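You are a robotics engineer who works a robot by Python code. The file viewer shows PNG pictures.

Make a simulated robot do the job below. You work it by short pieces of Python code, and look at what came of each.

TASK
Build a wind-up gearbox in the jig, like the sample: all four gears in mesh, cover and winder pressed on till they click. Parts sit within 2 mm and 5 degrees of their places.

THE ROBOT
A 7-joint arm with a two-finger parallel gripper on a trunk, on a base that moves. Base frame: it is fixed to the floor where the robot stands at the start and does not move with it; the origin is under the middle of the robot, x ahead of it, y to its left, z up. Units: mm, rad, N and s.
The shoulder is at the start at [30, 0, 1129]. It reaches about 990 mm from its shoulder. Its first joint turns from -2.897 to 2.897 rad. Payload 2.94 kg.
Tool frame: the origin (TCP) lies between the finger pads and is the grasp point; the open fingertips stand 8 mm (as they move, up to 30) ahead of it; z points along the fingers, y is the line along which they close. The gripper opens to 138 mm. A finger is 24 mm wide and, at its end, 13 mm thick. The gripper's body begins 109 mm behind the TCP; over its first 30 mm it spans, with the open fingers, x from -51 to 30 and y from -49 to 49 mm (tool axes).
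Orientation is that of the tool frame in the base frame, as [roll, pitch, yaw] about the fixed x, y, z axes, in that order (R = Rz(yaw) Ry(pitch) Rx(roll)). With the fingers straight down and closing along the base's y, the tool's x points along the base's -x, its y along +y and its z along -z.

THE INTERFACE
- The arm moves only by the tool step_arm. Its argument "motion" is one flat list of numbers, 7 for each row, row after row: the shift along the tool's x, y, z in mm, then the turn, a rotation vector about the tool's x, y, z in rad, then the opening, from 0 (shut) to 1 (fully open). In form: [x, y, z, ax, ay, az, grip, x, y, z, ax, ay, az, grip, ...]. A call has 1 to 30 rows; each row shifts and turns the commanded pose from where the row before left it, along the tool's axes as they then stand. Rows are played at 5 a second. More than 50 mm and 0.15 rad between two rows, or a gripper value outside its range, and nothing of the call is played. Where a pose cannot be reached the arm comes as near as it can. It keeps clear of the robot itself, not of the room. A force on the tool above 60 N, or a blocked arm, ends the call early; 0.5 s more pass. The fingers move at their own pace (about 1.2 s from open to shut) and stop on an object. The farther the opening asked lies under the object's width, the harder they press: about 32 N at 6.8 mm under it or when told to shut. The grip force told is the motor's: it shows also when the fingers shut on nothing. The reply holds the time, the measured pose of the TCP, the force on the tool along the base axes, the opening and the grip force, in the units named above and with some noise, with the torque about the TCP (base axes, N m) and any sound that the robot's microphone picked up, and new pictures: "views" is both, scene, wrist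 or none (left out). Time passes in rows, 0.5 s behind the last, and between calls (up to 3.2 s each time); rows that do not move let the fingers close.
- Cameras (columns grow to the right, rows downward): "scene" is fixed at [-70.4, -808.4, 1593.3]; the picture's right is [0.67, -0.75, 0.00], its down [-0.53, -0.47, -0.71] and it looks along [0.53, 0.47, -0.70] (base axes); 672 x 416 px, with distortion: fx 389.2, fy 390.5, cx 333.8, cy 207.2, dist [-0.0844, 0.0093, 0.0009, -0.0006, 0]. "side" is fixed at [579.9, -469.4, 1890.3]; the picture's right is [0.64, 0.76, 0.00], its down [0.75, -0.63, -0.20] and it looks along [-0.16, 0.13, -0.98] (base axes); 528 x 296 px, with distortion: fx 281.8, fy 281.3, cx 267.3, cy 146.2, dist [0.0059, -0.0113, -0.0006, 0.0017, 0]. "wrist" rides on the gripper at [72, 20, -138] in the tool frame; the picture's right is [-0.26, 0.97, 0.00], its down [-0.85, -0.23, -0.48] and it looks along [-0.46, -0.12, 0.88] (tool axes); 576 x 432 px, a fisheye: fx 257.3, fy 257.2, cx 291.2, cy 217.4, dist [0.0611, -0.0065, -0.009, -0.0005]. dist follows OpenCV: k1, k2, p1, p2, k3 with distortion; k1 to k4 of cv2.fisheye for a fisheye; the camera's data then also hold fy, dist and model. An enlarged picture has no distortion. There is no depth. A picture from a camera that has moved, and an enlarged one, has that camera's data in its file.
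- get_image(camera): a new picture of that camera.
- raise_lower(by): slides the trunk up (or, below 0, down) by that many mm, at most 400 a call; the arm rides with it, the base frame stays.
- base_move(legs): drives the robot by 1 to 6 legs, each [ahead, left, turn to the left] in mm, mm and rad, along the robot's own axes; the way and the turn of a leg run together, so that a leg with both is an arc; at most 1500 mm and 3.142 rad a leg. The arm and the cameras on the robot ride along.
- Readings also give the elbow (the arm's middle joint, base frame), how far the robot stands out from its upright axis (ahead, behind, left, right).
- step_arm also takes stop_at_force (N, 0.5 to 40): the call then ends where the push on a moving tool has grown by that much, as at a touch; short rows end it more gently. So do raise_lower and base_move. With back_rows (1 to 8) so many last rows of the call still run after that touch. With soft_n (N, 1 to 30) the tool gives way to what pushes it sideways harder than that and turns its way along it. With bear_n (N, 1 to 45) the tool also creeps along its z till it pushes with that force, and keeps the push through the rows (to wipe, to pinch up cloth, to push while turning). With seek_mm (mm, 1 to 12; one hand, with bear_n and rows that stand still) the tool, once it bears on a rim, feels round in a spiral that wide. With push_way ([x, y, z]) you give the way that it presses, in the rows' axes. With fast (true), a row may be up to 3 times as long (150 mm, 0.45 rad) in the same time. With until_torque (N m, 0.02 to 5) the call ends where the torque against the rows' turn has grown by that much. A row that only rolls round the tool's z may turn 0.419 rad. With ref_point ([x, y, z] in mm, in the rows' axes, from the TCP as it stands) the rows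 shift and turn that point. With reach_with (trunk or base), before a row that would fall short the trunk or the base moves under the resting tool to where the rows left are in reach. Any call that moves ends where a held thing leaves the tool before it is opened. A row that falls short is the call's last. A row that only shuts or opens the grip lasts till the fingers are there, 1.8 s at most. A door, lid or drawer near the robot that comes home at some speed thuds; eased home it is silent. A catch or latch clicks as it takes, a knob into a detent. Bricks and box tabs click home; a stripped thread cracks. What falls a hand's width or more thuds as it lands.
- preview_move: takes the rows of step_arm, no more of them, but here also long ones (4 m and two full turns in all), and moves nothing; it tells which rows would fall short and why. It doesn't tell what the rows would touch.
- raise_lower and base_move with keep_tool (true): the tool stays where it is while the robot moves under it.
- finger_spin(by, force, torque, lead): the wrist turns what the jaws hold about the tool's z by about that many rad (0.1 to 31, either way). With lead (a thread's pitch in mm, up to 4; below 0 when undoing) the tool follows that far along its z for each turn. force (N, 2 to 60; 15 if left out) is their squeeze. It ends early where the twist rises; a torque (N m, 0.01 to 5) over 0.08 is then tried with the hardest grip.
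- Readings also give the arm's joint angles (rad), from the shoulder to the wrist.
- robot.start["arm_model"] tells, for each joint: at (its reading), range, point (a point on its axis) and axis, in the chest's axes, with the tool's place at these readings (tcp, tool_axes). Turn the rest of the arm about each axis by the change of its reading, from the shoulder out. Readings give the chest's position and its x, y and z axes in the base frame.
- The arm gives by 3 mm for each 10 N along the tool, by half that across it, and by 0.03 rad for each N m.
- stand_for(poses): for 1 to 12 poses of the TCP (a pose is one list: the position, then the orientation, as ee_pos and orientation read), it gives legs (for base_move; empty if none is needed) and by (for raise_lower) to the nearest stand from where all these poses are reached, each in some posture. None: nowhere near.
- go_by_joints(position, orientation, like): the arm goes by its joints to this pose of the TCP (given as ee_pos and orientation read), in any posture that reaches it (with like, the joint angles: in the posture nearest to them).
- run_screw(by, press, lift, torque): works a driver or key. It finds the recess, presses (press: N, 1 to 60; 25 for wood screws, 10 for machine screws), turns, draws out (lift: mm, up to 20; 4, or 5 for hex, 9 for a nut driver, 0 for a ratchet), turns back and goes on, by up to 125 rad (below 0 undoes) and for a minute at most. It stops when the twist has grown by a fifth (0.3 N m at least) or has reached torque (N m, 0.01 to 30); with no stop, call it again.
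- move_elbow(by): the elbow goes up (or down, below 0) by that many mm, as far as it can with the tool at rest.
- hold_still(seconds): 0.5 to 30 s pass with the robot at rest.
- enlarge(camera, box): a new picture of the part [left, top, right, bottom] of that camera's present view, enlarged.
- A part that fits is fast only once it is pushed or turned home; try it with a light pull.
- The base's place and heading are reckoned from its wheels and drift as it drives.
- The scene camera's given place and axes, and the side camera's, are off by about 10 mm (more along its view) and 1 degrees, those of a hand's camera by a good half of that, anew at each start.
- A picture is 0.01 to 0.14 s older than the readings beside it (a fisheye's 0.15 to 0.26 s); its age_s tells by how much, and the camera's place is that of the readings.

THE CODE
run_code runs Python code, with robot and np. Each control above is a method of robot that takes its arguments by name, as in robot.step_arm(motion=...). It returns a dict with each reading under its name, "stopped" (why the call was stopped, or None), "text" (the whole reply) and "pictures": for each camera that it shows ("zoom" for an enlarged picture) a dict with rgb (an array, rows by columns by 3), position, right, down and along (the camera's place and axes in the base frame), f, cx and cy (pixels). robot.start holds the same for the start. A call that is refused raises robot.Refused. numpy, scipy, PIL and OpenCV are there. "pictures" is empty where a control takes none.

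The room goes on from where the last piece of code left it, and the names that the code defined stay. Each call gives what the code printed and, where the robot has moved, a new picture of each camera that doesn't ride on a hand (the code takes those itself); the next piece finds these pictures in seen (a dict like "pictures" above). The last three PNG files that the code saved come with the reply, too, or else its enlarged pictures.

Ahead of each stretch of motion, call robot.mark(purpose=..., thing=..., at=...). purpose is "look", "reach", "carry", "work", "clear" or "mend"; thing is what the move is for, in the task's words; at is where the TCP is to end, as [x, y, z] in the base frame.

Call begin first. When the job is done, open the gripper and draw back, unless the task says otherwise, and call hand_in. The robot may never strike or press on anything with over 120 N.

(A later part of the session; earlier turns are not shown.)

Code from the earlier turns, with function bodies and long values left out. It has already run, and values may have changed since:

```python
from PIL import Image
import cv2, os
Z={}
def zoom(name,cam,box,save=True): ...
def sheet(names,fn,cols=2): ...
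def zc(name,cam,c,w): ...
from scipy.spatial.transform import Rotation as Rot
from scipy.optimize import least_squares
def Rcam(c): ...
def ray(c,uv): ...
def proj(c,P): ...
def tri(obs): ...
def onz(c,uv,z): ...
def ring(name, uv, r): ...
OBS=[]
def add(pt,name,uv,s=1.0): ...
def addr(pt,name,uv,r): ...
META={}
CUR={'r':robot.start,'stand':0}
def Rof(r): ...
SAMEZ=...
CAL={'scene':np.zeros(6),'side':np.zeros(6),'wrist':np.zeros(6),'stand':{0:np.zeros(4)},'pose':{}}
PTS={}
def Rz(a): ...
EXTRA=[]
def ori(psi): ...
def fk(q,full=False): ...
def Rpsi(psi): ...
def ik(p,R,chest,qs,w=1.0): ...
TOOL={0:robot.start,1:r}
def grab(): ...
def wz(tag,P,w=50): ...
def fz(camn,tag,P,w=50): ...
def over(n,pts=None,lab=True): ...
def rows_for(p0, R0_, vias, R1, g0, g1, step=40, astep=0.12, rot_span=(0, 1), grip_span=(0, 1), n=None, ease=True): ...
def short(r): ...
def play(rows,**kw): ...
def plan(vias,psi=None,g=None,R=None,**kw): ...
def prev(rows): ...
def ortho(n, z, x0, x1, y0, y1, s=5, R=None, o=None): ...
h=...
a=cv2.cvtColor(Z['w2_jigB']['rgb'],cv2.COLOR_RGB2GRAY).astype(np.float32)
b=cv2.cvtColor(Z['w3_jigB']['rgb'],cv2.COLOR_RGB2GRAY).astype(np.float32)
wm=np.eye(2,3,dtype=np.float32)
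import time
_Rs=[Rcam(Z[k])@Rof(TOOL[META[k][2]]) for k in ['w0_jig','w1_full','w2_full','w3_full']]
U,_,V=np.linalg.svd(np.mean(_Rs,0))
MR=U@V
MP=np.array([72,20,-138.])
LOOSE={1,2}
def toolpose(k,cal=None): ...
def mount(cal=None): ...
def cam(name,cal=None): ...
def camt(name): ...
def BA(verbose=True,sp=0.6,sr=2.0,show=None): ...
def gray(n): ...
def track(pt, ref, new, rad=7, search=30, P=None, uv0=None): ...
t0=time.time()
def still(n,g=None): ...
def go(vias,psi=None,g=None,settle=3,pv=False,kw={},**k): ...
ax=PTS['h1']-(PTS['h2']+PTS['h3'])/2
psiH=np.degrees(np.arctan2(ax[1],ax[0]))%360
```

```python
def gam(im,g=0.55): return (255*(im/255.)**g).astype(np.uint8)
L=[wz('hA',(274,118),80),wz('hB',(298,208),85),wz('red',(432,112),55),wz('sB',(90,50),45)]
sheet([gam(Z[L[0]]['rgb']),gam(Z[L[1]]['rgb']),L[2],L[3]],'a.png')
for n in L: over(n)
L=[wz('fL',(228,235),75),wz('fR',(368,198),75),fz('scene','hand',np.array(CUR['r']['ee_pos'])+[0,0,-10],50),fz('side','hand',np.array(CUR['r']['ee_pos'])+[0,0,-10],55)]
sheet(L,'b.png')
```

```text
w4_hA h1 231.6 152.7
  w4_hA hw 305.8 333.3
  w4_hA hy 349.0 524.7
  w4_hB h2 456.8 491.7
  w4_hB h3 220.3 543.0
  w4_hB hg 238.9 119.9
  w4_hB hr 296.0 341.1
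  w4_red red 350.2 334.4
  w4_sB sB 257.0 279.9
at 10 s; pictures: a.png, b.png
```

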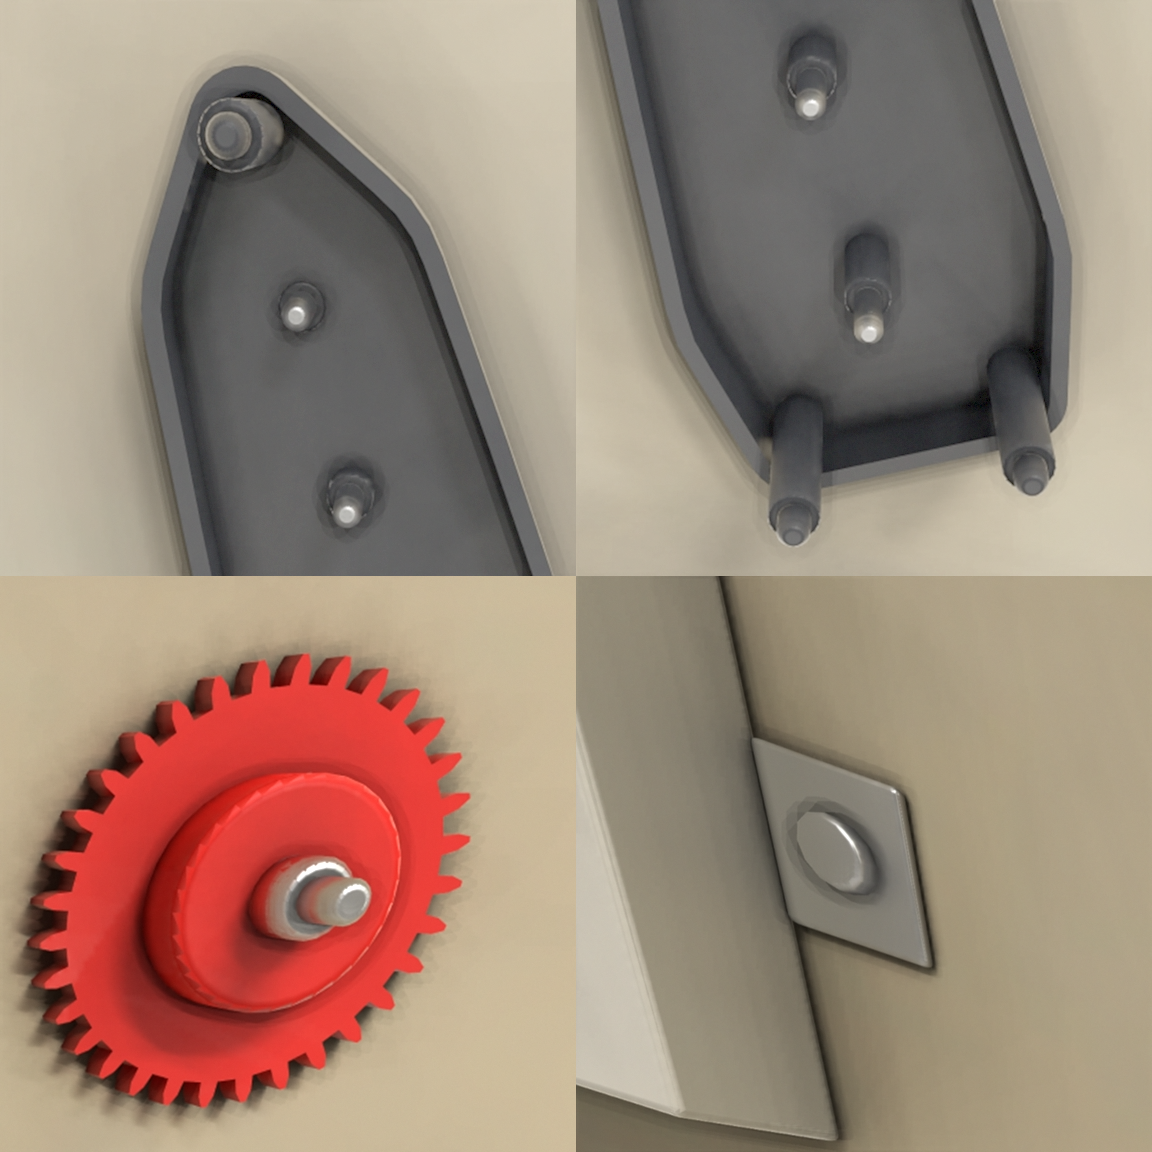

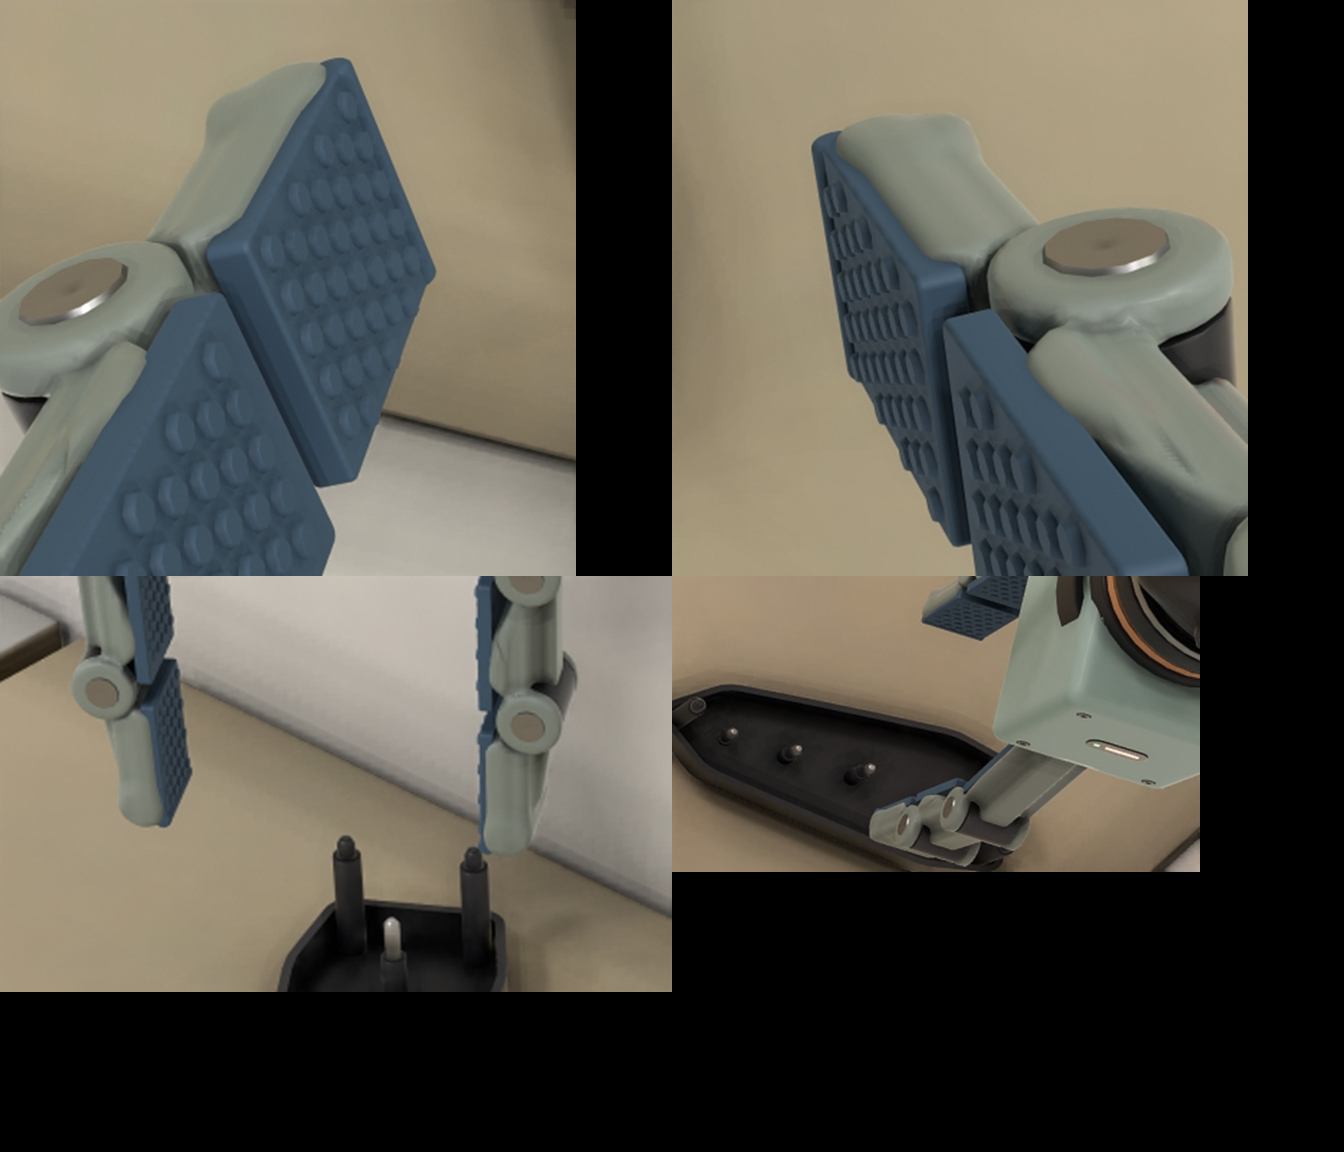

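```python
for p,n,uv in [('h1','w4_hA',(226,136)),('hw','w4_hA',(296,315)),('hy','w4_hA',(347,514)),('hg','w4_hB',(234,105.5)),('hr','w4_hB',(293,328)),('h3','w4_hB',(217,536)),('h2','w4_hB',(457,487)),('red','w4_red',(350,327))]: add(p,n,uv,1)
add('sB','w4_sB',(253,269),1.5)
add('f4_pm','w4_fL',(74,290),1.5);add('f4_pp','w4_fR',(434,245),1.5)
add('f4_pm','sc4_hand',(528,151),1);add('f4_pp','sc4_hand',(101,116),1)
add('f4_pm','sd4_hand',(233,250),1.5)
add('f4_tm1','w4_fL',(350,59),3);add('f4_tm2','w4_fL',(438,272),3);add('f4_tp1','w4_fR',(139,143),3);add('f4_tp2','w4_fR',(175,377),3)
add('f4_tm1','sc4_hand',(482,277),2);add('f4_tp1','sc4_hand',(168,251),2);add('f4_tp2','sc4_hand',(192,199),2)
add('f4_tp1','sd4_hand',(251,48),1.5);add('f4_tp2','sd4_hand',(308,64),1.5)
PTS['f4_tm2']=np.array(CUR['r']['ee_pos'])+Rof(CUR['r'])@[-11,-38,25]
def intool(k,X,cal=None):
    p,R=toolpose(k,cal); return (np.array(X)-p)@R
def ex4(cal,P):
    a={n:intool(4,P['f4_'+n],cal) for n in ['pm','pp','tm1','tm2','tp1','tp2']}
    my=np.array([1,-1,1]); mx=np.array([-1,1,1])
    return np.concatenate([(a['pm']*my-a['pp'])/0.3,(a['tm1']*my-a['tp1'])/0.3,(a['tm2']*my-a['tp2'])/0.3,(a['tm1']*mx-a['tm2'])/0.3,(a['tp1']*mx-a['tp2'])/0.3])
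EXTRA[:]=[ex4]
def line(cal,P):
    a=P['h1'][:2]; b=(P['h2'][:2]+P['h3'][:2])/2; u=(b-a)/np.linalg.norm(b-a); n=np.array([-u[1],u[0]])
    return np.array([(P[k][:2]-a)@n for k in ['hw','hy','hg','hr']])/0.5
BA(show=['hg','hw','hy','hr','t1','pnA','pnB','pfA','pfB','h1','h2','h3','green','red'])
for n in ['pm','pp','tm1','tm2','tp1','tp2']: print(n,intool(4,PTS['f4_'+n]))
print(line(CAL,PTS)*.5)
```

```text
cost 39.7 n 212
scene [ -4.39  -5.82   9.44 -20.15  -6.87  -8.1 ] +- [1.95 3.38 3.87 1.09 1.55 1.41]
side [ -2.67   3.   -13.89   0.92  -7.75   8.45] +- [2.04 2.22 4.73 1.86 1.76 1.82]
wrist [-0.08 -2.35  2.38 -4.85  5.48  9.06] +- [0.46 0.3  4.42 1.55 1.61 1.73]
pose 0 [ 0.   -0.   -0.13  0.84 -0.67  0.02]
pose 1 [ 1.08  0.14 -0.02  1.54  1.43 -1.56]
pose 2 [-2.84 -2.27  0.35 -3.24  1.57 -8.26]
pose 3 [-0.19  0.03 -0.14 -1.22  0.24  0.48]
pose 4 [ 0.2  -0.01  0.23 -0.26  0.43  0.62]
green [388.43  -2.84 821.22] [0.72 0.76 4.49]
h1 [633.7  -39.76 845.44] [0.59 0.53 4.52]
h2 [736.69  45.33 845.43] [0.81 0.73 4.52]
h3 [754.65  16.33 845.43] [0.84 0.68 4.52]
hg [697.7    0.69 833.33] [0.72 0.61 4.55]
hr [724.14  17.51 837.62] [0.83 0.67 4.57]
hw [652.13 -28.   823.68] [0.62 0.55 4.54]
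hy [673.81 -14.37 828.14] [0.65 0.58 4.54]
pfA [ 467.77 -448.33  823.27] [0.86 0.89 4.49]
pfB [ 465.66 -254.86  823.27] [0.67 0.59 4.49]
pnA [ 377.74 -448.58  823.24] [0.98 0.92 4.49]
pnB [ 375.83 -255.9   823.23] [0.74 0.66 4.49]
red [596.2  106.16 834.26] [0.71 0.82 4.51]
t1 [ 258.76 -920.64  807.48] [1.74 2.12 4.56]
pm [ 13.78 -52.29 -18.98]
pp [ 13.94  52.42 -19.09]
tm1 [ 11.96 -39.    18.45]
tm2 [-11.96 -38.92  18.42]
tp1 [11.94 38.93 18.43]
tp2 [-11.93  38.87  18.4 ]
[0.12 0.09 0.08 0.21]
at 10 s; pictures: none, as the robot has not moved
```

```python
TZ=np.mean([PTS[k][2] for k in ['t1','t2','t3','t4']]); print('table',TZ)
c=cam('sc_house3'); META['sc_house3']
b=onz(c,(303,326),TZ); o,d=ray(c,(303,279)); s=((b-o)[:2]@d[:2])/(d[:2]@d[:2]); print('wall top',(o+s*d)[2]-TZ)
# finger tips at other openings
for k,uvs in [('w1_full',[(370,457),(399,513),(815,352)]),('w2_full',[(416,430),(444,484),(757,348)]),('w4_full',[(467,409),(491,467),(699,352)])]:
    for uv,x in zip(uvs,[12,-12,12]):
        o,d=ray(camt(k),((uv[0]-.5)/2,(uv[1]-.5)/2)); print(k,TOOL[META[k][2]]['gripper_width'],o+d*(x-o[0])/d[0])
n=fz('scene','pocket',[445,-400,823],47); n2=fz('scene','pocket2',[425,-290,823],47)
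Image.fromarray(np.vstack([cv2.resize(gam(Z[k]['rgb'],0.8),None,fx=1.7,fy=1.7,interpolation=cv2.INTER_CUBIC) for k in (n,n2)])).save('a.png')
# housing frame: origin at the green pin, x towards the tip
def hframe(h1,h2,h3,hg):
    u=h1[:2]-(h2[:2]+h3[:2])/2; a=np.arctan2(u[1],u[0]); return np.array([hg[0],hg[1],0]),Rz(a),np.degrees(a)%360
oH,RH,psiH=hframe(*[PTS[k] for k in ['h1','h2','h3','hg']])
HM={k:(PTS[k]-oH)@RH-[0,0,TZ] for k in ['h1','h2','h3','hw','hy','hg','hr']}; print(psiH,HM)
ims=[gam(ortho(k,TZ+14,-70,95,-38,38,6,RH,oH)) for k in ['w4_hA','w4_hB','sc_house']]
ims=[np.hstack([ims[1][:,:480],ims[0][:,480:]]),ims[2]]
Image.fromarray(np.vstack(ims)).save('b.png')
```

```text
table 807.7726353187453
wall top 13.350551081053823
w1_full 138.1 [ 12.   -70.42  -0.3 ]
w1_full 138.1 [-12.   -71.63   1.57]
w1_full 138.1 [12.   70.12 -0.41]
w2_full 109.8 [ 12.   -57.35  12.15]
w2_full 109.8 [-12.   -57.53  14.87]
w2_full 109.8 [12.   56.01 12.2 ]
w4_full 76.6 [ 12.   -40.11  19.1 ]
w4_full 76.6 [-12.   -40.07  19.64]
w4_full 76.6 [12.   38.84 19.78]
212.2284584940534 {'h1': array([75.71,  0.08, 37.67]), 'h2': array([-56.79, -16.97,  37.66]), 'h3': array([-56.51,  17.13,  37.66]), 'hw': array([53.85, -0.04, 15.91]), 'hy': array([28.24, -0.01, 20.37]), 'hg': array([ 0.  ,  0.  , 25.56]), 'hr': array([-31.33,  -0.13,  29.84])}
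at 10 s; pictures: a.png, b.png
```

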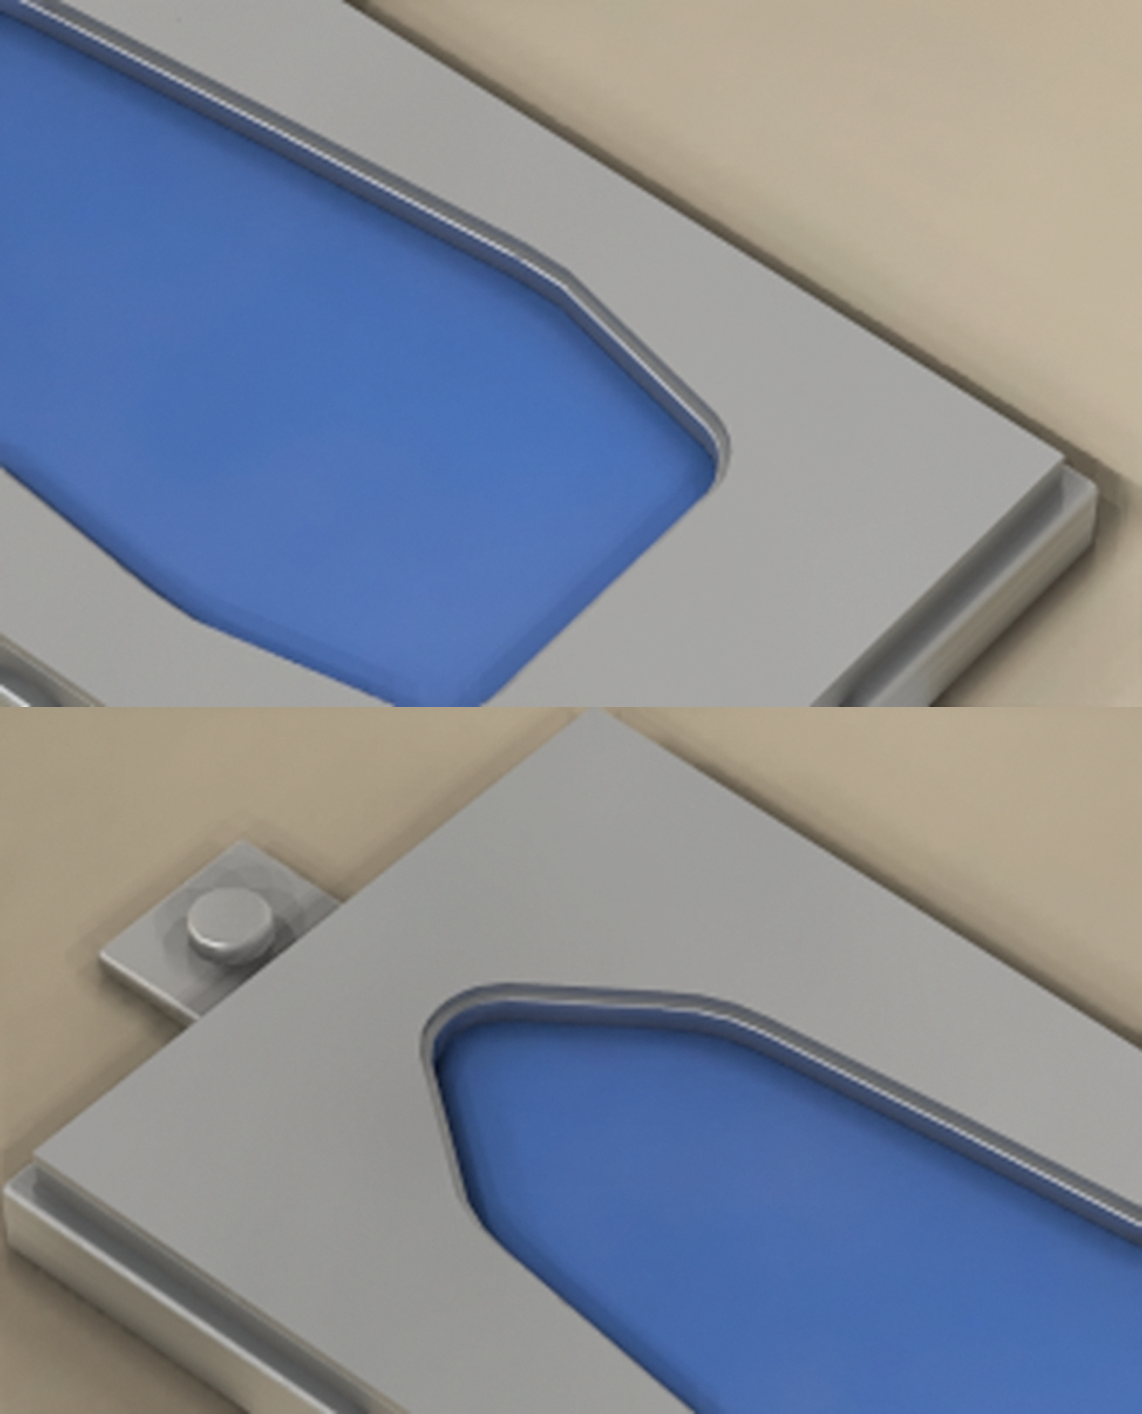

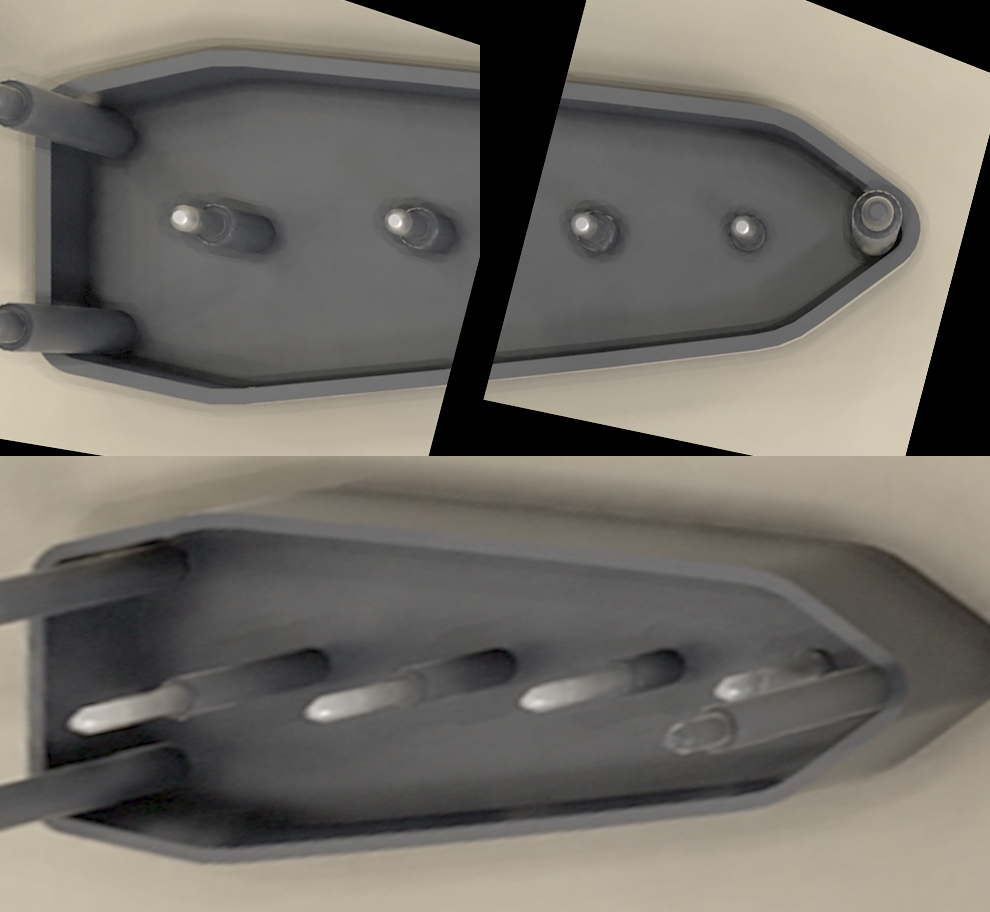

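```python
FP=[]
for k,uvs in [('w1_full',[(923,388),(286,531),(1040,481),(206,639)]),('w2_full',[(849,380),(341,500),(944,462),(271,600)]),('w4_full',[(778,384),(400,474),(848,462),(340,570)])]:
    out=[]
    for uv in uvs:
        o,d=ray(camt(k),((uv[0]-.5)/2,(uv[1]-.5)/2)); out.append((o+d*(13.85-o[0])/d[0])[1:])
    print(TOOL[META[k][2]]['gripper_width'],out); FP.append(np.abs(out).mean(0))
FP=np.array(FP); s=least_squares(lambda p:np.hypot(FP[:,0]-p[0],FP[:,1]-p[1])-p[2],[30,90,57]); print(s.x)
def outline(img,pts,c,col=(255,0,255)):
    uv=proj(c,pts); cv2.polylines(img,[np.round(uv*16).astype(np.int32)],True,col,1,cv2.LINE_AA,4); return img
# pocket in plan view with a mm grid
oJ0=(PTS['pnA']+PTS['pnB']+PTS['pfA']+PTS['pfB'])/4; u=(PTS['jB']-PTS['jA']); aJ=np.arctan2(u[1],u[0]); print(oJ0,np.degrees(aJ))
JZ=oJ0[2]; oJ0=oJ0*[1,1,0]; RJ=Rz(aJ)
A=ortho('w3_jigA',JZ,-85,85,-38,38,8,RJ,oJ0);B=ortho('w3_jigB',JZ,-85,85,-38,38,8,RJ,oJ0)
I=np.hstack([A[:,:640],B[:,640:]]); Image.fromarray(I).save('a.png')
A=ortho('w4_hB',TZ+15.5,-75,95,-38,38,8,RH,oH);B=ortho('w4_hA',TZ+15.5,-75,95,-38,38,8,RH,oH)
Ih=gam(np.where(A.sum(2,keepdims=True)>0,A,B)); Image.fromarray(Ih).save('b.png')
```

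```text
138.1 [array([ 82.83, -37.79]), array([-81.64, -38.45]), array([ 83.62, -78.24]), array([-84.02, -77.55])]
109.8 [array([ 68.95, -25.62]), array([-67.55, -27.95]), array([ 70.28, -65.56]), array([-69.61, -66.42])]
76.6 [array([ 52.25, -19.06]), array([-50.9 , -20.65]), array([ 53.48, -57.96]), array([-53.08, -59.19])]
[ 36.09 100.12  63.06]
[ 421.75 -351.92  823.25] 90.48084923163552
at 10 s; pictures: a.png, b.png
```

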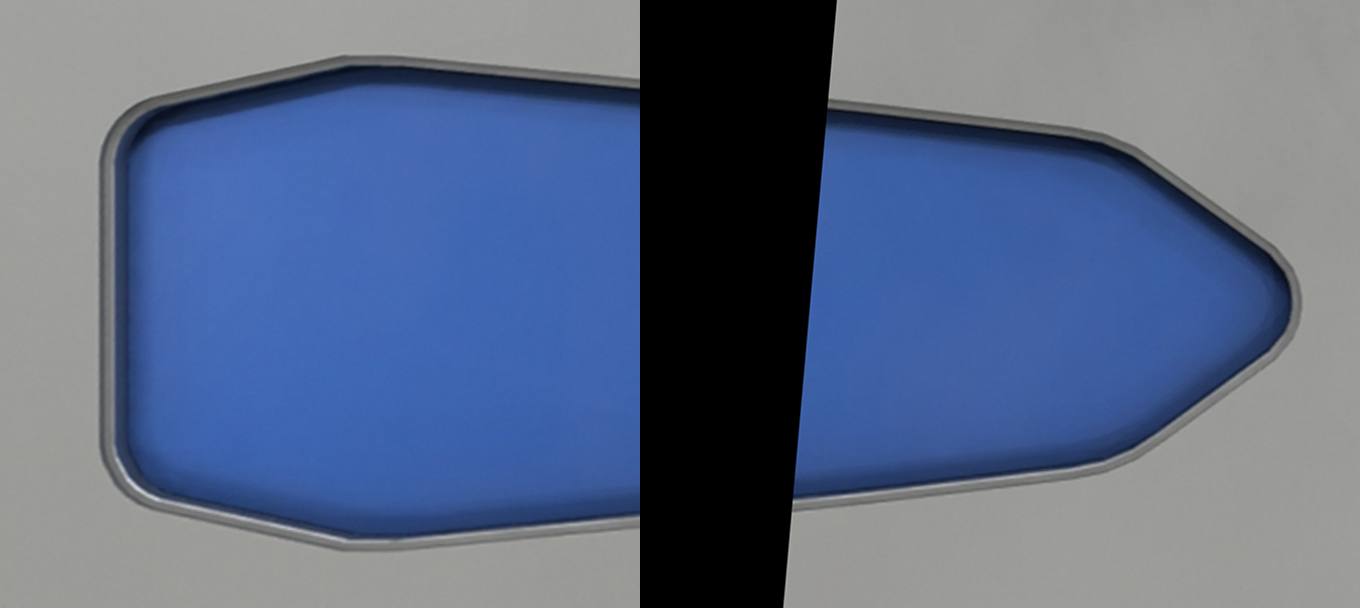

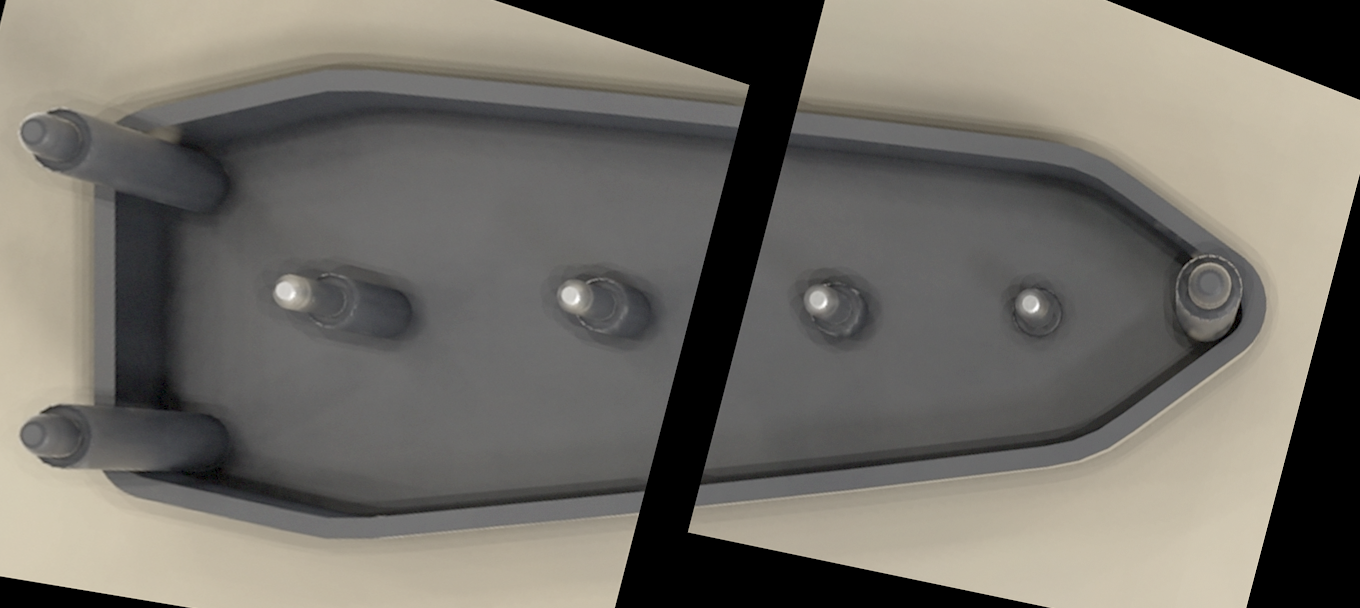

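```python
def tipz(w): return 18.4+np.sqrt(63.06**2-(w/2+14.2-36.1)**2)-60.85
def now():
    TOOL[CUR['pose']]=CUR['r']; return toolpose(CUR['pose'])
def plan(vias,psi=None,g=None,R=None,**kw):
    p,R0_=now()
    R1=R if R is not None else (R0_ if psi is None else Rpsi(psi))
    return rows_for(p,R0_,vias,R1,CUR['g'],CUR['g'] if g is None else g,**kw)
tgt=[oH[0],oH[1],TZ+7.5+tipz(55)]; print(tgt)
robot.mark(purpose='reach',thing='housing',at=tgt)
rows=plan([tgt],psi=psiH,step=22)
rows+=still(1)+[[0,0,0,0,0,0,0.33]]+still(2,0.33)
play(rows)
grab()
L=[wz('hA',(280,140),110),wz('hB',(305,250),130),fz('scene','hand',np.array(tgt)+[0,0,-15],70)]
sheet([gam(Z[k]['rgb']) for k in L],'a.png')
Image.fromarray(Z['w5_full']['rgb']).resize((1152,864)).save('w.png')
```

```text
[np.float64(697.7032543549334), np.float64(0.6886818187252777), np.float64(835.6334910683687)]
t 12.9 p [697.2   2.2 835.4] psi 212.35 zax [1.4 1.6] F [0.3, 0.7, 0.5] M [0.01, 0.01, -0.01] w 54.8 ff 31.8 q [-0.51  1.14 -0.3   0.98  0.32  1.06 -0.34] stopped None
   > mean force: [0.27, 0.05, 0.13]
   > joints allow a turn about the tool's z of: [3.665, -2.967]
at 13 s; pictures: scene, side, a.png, w.png
```

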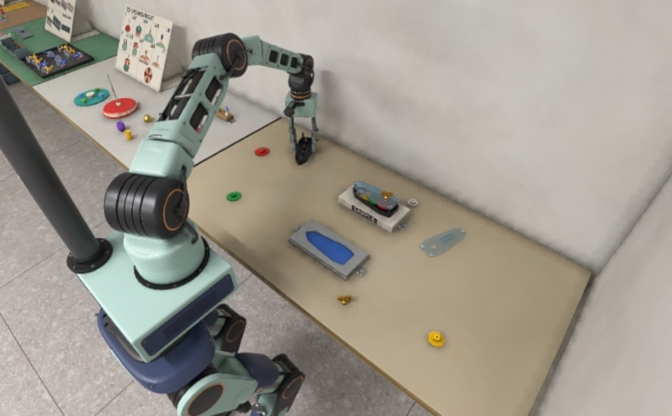

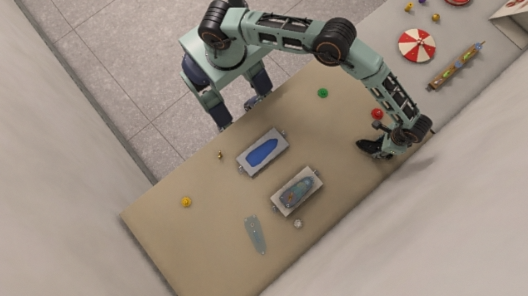

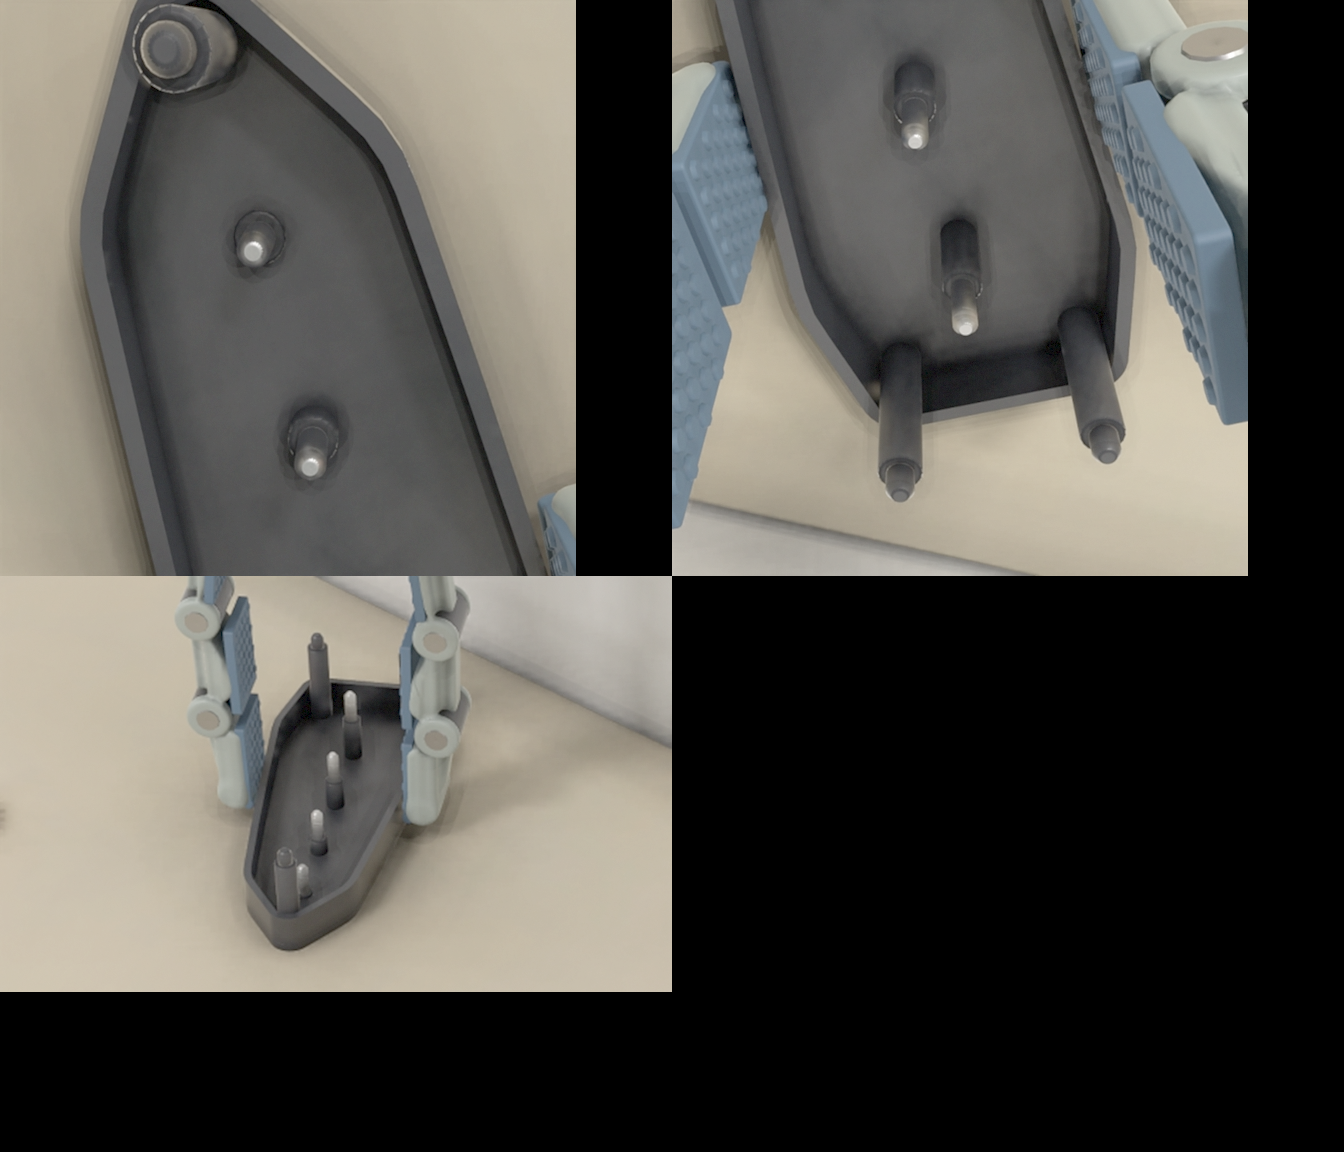

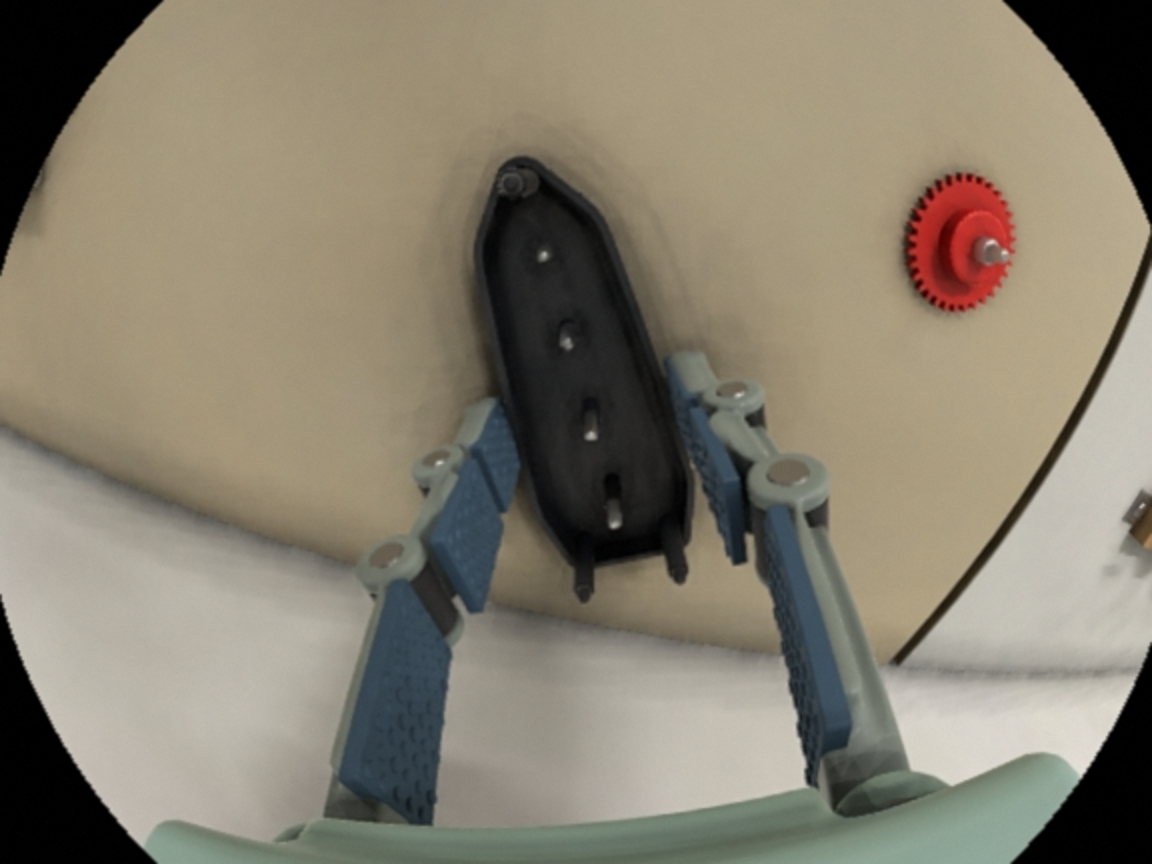

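```python
for p,n,uv in [('h1','w5_hA',(165,48)),('hw','w5_hA',(253,251)),('hy','w5_hA',(310,466)),('hg','w5_hB',(243,141)),('hr','w5_hB',(293.5,328)),('h3','w5_hB',(228,494)),('h2','w5_hB',(436,456))]:
    add('5'+p,n,uv,1); PTS['5'+p]=PTS[p].copy()
for p,uv in [('h1',(285,277)),('hw',(302,291)),('hy',(317,237)),('hg',(333,179)),('hr',(350,118)),('h2',(317,60))]: add('5'+p,'sc5_hand',uv,2)
n=wz('red',PTS['red'],40)
uv,mx,d=track('red','w4_red',n,rad=2,search=25); print(uv,mx,d)
if mx>0.8: add('red',n,uv,1.5)
HK=['h1','h2','h3','hw','hy','hg','hr']
def rigid2(A,B):
    a=A[:,:2]-A[:,:2].mean(0); b=B[:,:2]-B[:,:2].mean(0)
    th=np.arctan2((a[:,0]*b[:,1]-a[:,1]*b[:,0]).sum(),(a*b).sum()); c,s=np.cos(th),np.sin(th)
    return th,b-a@np.array([[c,s],[-s,c]])
def ex5(cal,P):
    A=np.array([P[k] for k in HK]);B=np.array([P['5'+k] for k in HK])
    return np.concatenate([rigid2(A,B)[1].ravel(),B[:,2]-A[:,2]])/0.05
EXTRA[:]=[ex4,ex5]
BA(show=HK+['5'+k for k in HK])
TZ=np.mean([PTS[k][2] for k in ['t1','t2','t3','t4']])
oH,RH,psiH=hframe(*[PTS['5'+k] for k in ['h1','h2','h3','hg']])
HM={k:(PTS['5'+k]-oH)@RH-[0,0,TZ] for k in HK}; print(TZ,psiH,HM)
p,R=now(); inH=(R.T@(oH+[0,0,TZ]-p),R.T@RH); print(inH[0],np.round(inH[1],4).tolist())
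```

```text
[250.48 313.01] 0.9362713098526001 [-4.68  4.02]
cost 45.1 n 240
scene [ -4.04  -5.54   8.53 -20.11  -6.51  -7.91] +- [1.88 3.36 3.73 1.05 1.44 1.35]
side [ -2.96   3.1  -14.63   0.83  -7.84   8.74] +- [2.04 2.21 4.62 1.86 1.75 1.71]
wrist [ 0.02 -2.41  2.29 -4.83  5.04  9.27] +- [0.44 0.29 4.4  1.51 1.58 1.66]
pose 0 [-0.   -0.   -0.15  0.8  -0.68  0.02]
pose 1 [ 0.74 -0.32 -0.08  1.36  1.51 -1.57]
pose 2 [-2.94 -2.3   0.23 -3.52  1.72 -8.35]
pose 3 [-0.29  0.   -0.26 -1.5   0.44  0.39]
pose 4 [ 0.23  0.32  0.02 -0.6   0.01  0.16]
pose 5 [ 0.07 -0.29  0.37  0.66  0.31  0.73]
5h1 [633.15 -38.83 844.72] [0.52 0.46 4.47]
5h2 [736.14  46.85 844.68] [0.63 0.61 4.47]
5h3 [754.26  17.87 844.69] [0.66 0.58 4.47]
5hg [697.09   1.93 833.18] [0.59 0.51 4.49]
5hr [723.19  18.67 838.37] [0.67 0.57 4.5 ]
5hw [651.61 -26.91 823.29] [0.53 0.46 4.49]
5hy [673.2  -13.24 827.82] [0.55 0.48 4.49]
h1 [633.67 -39.54 844.72] [0.49 0.45 4.47]
h2 [736.94  45.79 844.69] [0.63 0.59 4.47]
h3 [754.97  16.74 844.7 ] [0.66 0.56 4.47]
hg [697.73   1.   833.18] [0.57 0.5  4.49]
hr [723.87  17.65 838.36] [0.66 0.55 4.5 ]
hw [652.16 -27.69 823.29] [0.5  0.46 4.49]
hy [673.8  -14.09 827.82] [0.53 0.48 4.49]
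807.3501536322904 212.4297383781177 {'h1': array([75.83,  0.12, 37.37]), 'h2': array([-57.05, -16.98,  37.33]), 'h3': array([-56.8 ,  17.21,  37.34]), 'hw': array([53.86, -0.04, 15.94]), 'hy': array([28.3 , -0.  , 20.47]), 'hg': array([ 0.  ,  0.  , 25.83]), 'hr': array([-31.  ,  -0.13,  31.02])}
[ 0.2   0.07 28.42] [[1.0, -0.0007, -0.0021], [-0.0007, -1.0, 0.0013], [-0.0021, -0.0013, -1.0]]
at 13 s; pictures: 123_zoom.png
```

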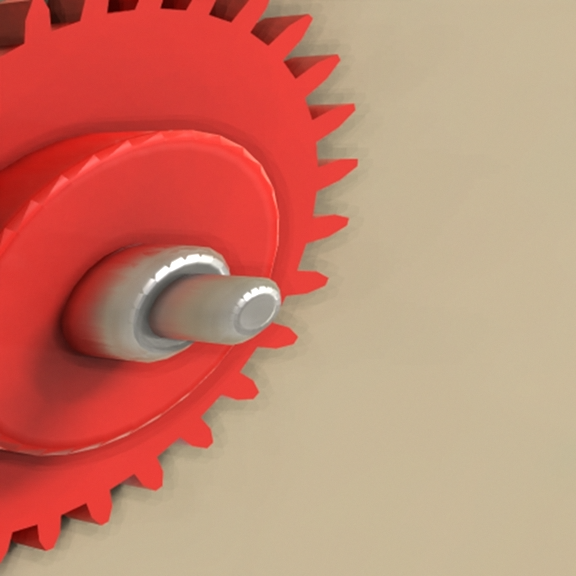

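```python
def jigframe():
    o=(PTS['pnA']+PTS['pnB']+PTS['pfA']+PTS['pfB'])/4; u=PTS['jB']-PTS['jA']; a=np.arctan2(u[1],u[0])
    return o*[1,1,0]+Rz(a)@[-7.56,0.05,0],Rz(a),np.degrees(a),o[2]
oJ,RJ,psiJ,JZ=jigframe(); print(oJ,psiJ,JZ)
Rt=RJ@inH[1].T; pt=oJ+[0,0,JZ+10]-Rt@inH[0]; print(pt)
p,R=now()
robot.mark(purpose='carry',thing='housing',at=[pt[0],pt[1],pt[2]-15])
rows=plan([p+[0,0,85],[pt[0]+10,pt[1]+25,925],pt],R=Rt,step=42,rot_span=(0.08,0.9))
prev(rows)
play(rows+still(4))
grab()
Image.fromarray(Z['w6_full']['rgb']).resize((1152,864)).save('w.png')
```

```text
[ 421.61 -359.61    0.  ] 90.4971032537206 822.8845524048945
[ 421.5  -359.75  861.3 ]
22 rows: every row is in reach
t 18.2 p [ 420.2 -358.7  859.8] psi 90.18 zax [ 3.6 -3. ] F [-0.1, -0.8, -0.2] M [-0.01, -0.01, -0.01] w 54.8 ff 31.5 q [-0.33  0.58 -0.77  2.29  0.81  0.55  0.5 ] stopped None
   > mean force: [0.18, -0.3, -0.31]
   > joints allow a turn about the tool's z of: [2.793, -5.236]
at 18 s; pictures: scene, side, w.png
```

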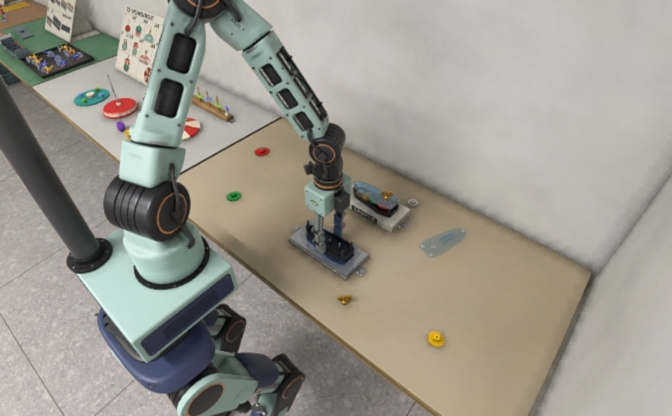

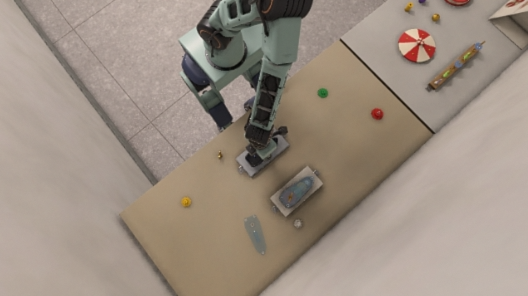

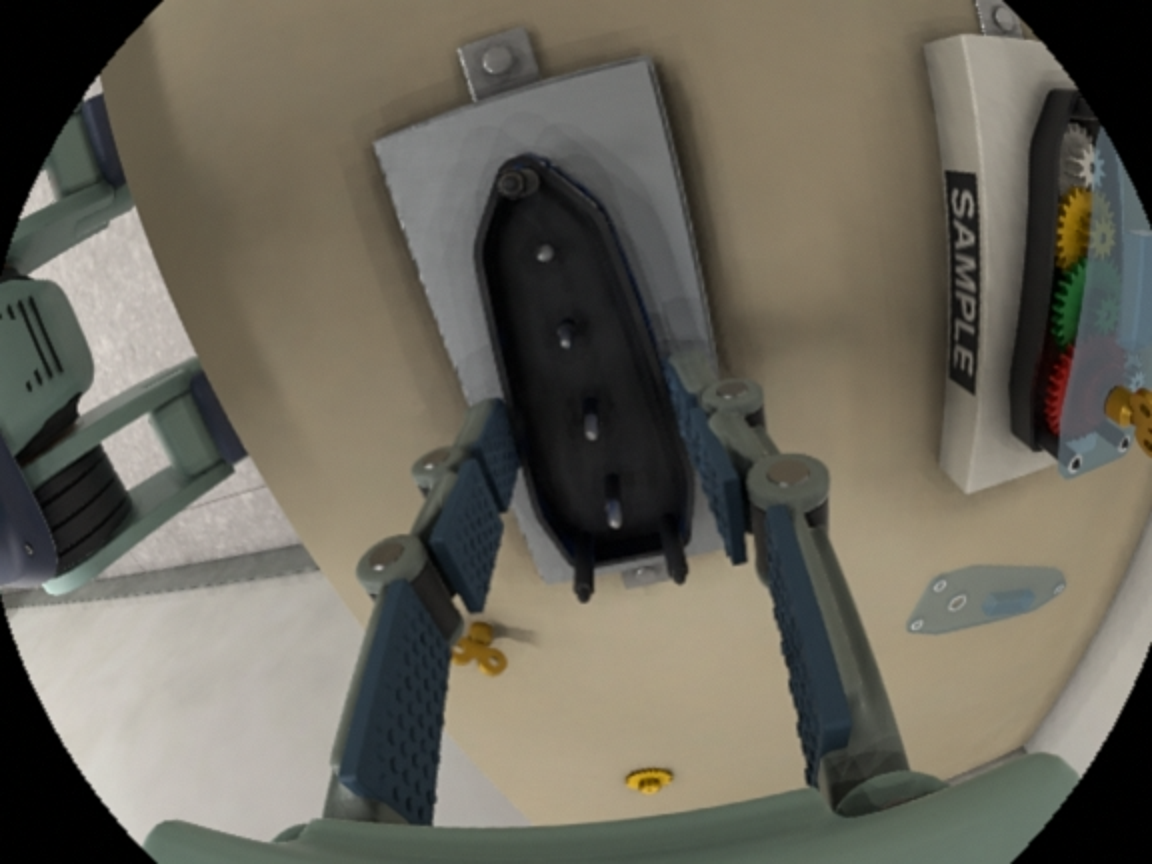

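```python
def bestref(pt,new):
    # the earlier picture that saw this landmark from the most similar direction
    P=PTS[pt]; dn=cam(new)['position']-P; dn/=np.linalg.norm(dn); best=None
    for o in OBS:
        if o[0]==pt and META[o[1]]!=META[new]:
            c=cam(o[1]); d=c['position']-P; D=np.linalg.norm(d); sc_=d@dn/D+0.01*min(c['f']/D,8)
            if best is None or sc_>best[0]: best=(sc_,o[1])
    return best[1]
def marks(pts,w=45,thr=0.8,rad=6,show='a.png',sig=1.5,search=40):
    ims=[]
    for pt in pts:
        k='w%d_full'%CUR['pose']
        if k not in Z: grab()
        u,v=proj(cam(k),PTS[pt])[0]
        if not(8<u<568 and 8<v<424): print(pt,'outside'); continue
        n=wz(pt,PTS[pt],w); ref=bestref(pt,n)
        rd={'c':5,'s':5}.get(pt[0],rad) if pt[1:].isdigit() else rad
        uv,mx,d=track(pt,ref,n,rad=rd,search=search); print(pt,ref,uv,round(mx,3),d)
        if mx>thr: add(pt,n,uv,sig)
        im=gam(Z[n]['rgb'],0.8); cv2.circle(im,(int(uv[0]*16),int(uv[1]*16)),32,(255,0,255) if mx>thr else (0,255,255),-1,cv2.LINE_AA,4)
        ims.append(cv2.getRectSubPix(im,(300,300),(float(np.round(uv[0])),float(np.round(uv[1])))))
    if show: sheet(ims,show,4)
marks(['jB','pnB','pfB','pnA','c0','c1','c2','c3','yel','s2','s3'])
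L=[wz('hA',(280,140),110),wz('hB',(305,250),130),fz('scene','hand',pt+[0,0,-25],100)]
for a,b in [('w5_hA','w6_hA'),('w5_hB','w6_hB')]:
    for o in OBS:
        if o[1]==a:
            x,y=np.round(o[2]).astype(int); h=16 if o[0][2] in '123' else 12
            M=cv2.matchTemplate(gray(b)[y-h-10:y+h+11,x-h-10:x+h+11],gray(a)[y-h:y+h+1,x-h:x+h+1],cv2.TM_CCOEFF_NORMED); _,mx,_,l=cv2.minMaxLoc(M); print(o[0],np.array(l)-10,round(mx,2))
sheet([gam(Z[k]['rgb'],0.7) for k in L],'b.png')
```

```text
jB w3_jigB [290.97 303.82] 0.844 [-10.64 -10.08]
pnB w3_jigB [322.61 301.89] 0.74 [ 13.95 -10.82]
pfB w3_jigB [260.76 308.94] 0.83 [-13.73  -4.29]
pnA w0_jigA [290.95 258.88] 0.567 [ -0.22 -22.34]
c0 w3_cov [249.15 256.95] 0.963 [-8.17 -9.92]
c1 w3_cov [238.02 256.39] 0.955 [-5.82 -7.15]
c2 w3_cov [251.27 257.32] 0.974 [ -8.41 -11.03]
c3 w3_cov [251.35 255.36] 0.975 [ -8.27 -11.42]
yel w2_yel [269.82 253.07] 0.97 [ -5.22 -11.09]
s2 w0_smpA [235.99 265.41] 0.813 [-13.39 -11.7 ]
s3 w0_smpA [355.37 275.04] 0.815 [-13.28  -9.75]
5h1 [ 4 -8] 0.46
5hw [-1  0] 0.69
5hy [-1  0] 0.74
5hg [0 0] 0.9
5hr [0 0] 0.94
5h3 [0 0] 0.97
5h2 [0 0] 0.99
at 18 s; pictures: a.png, b.png
```

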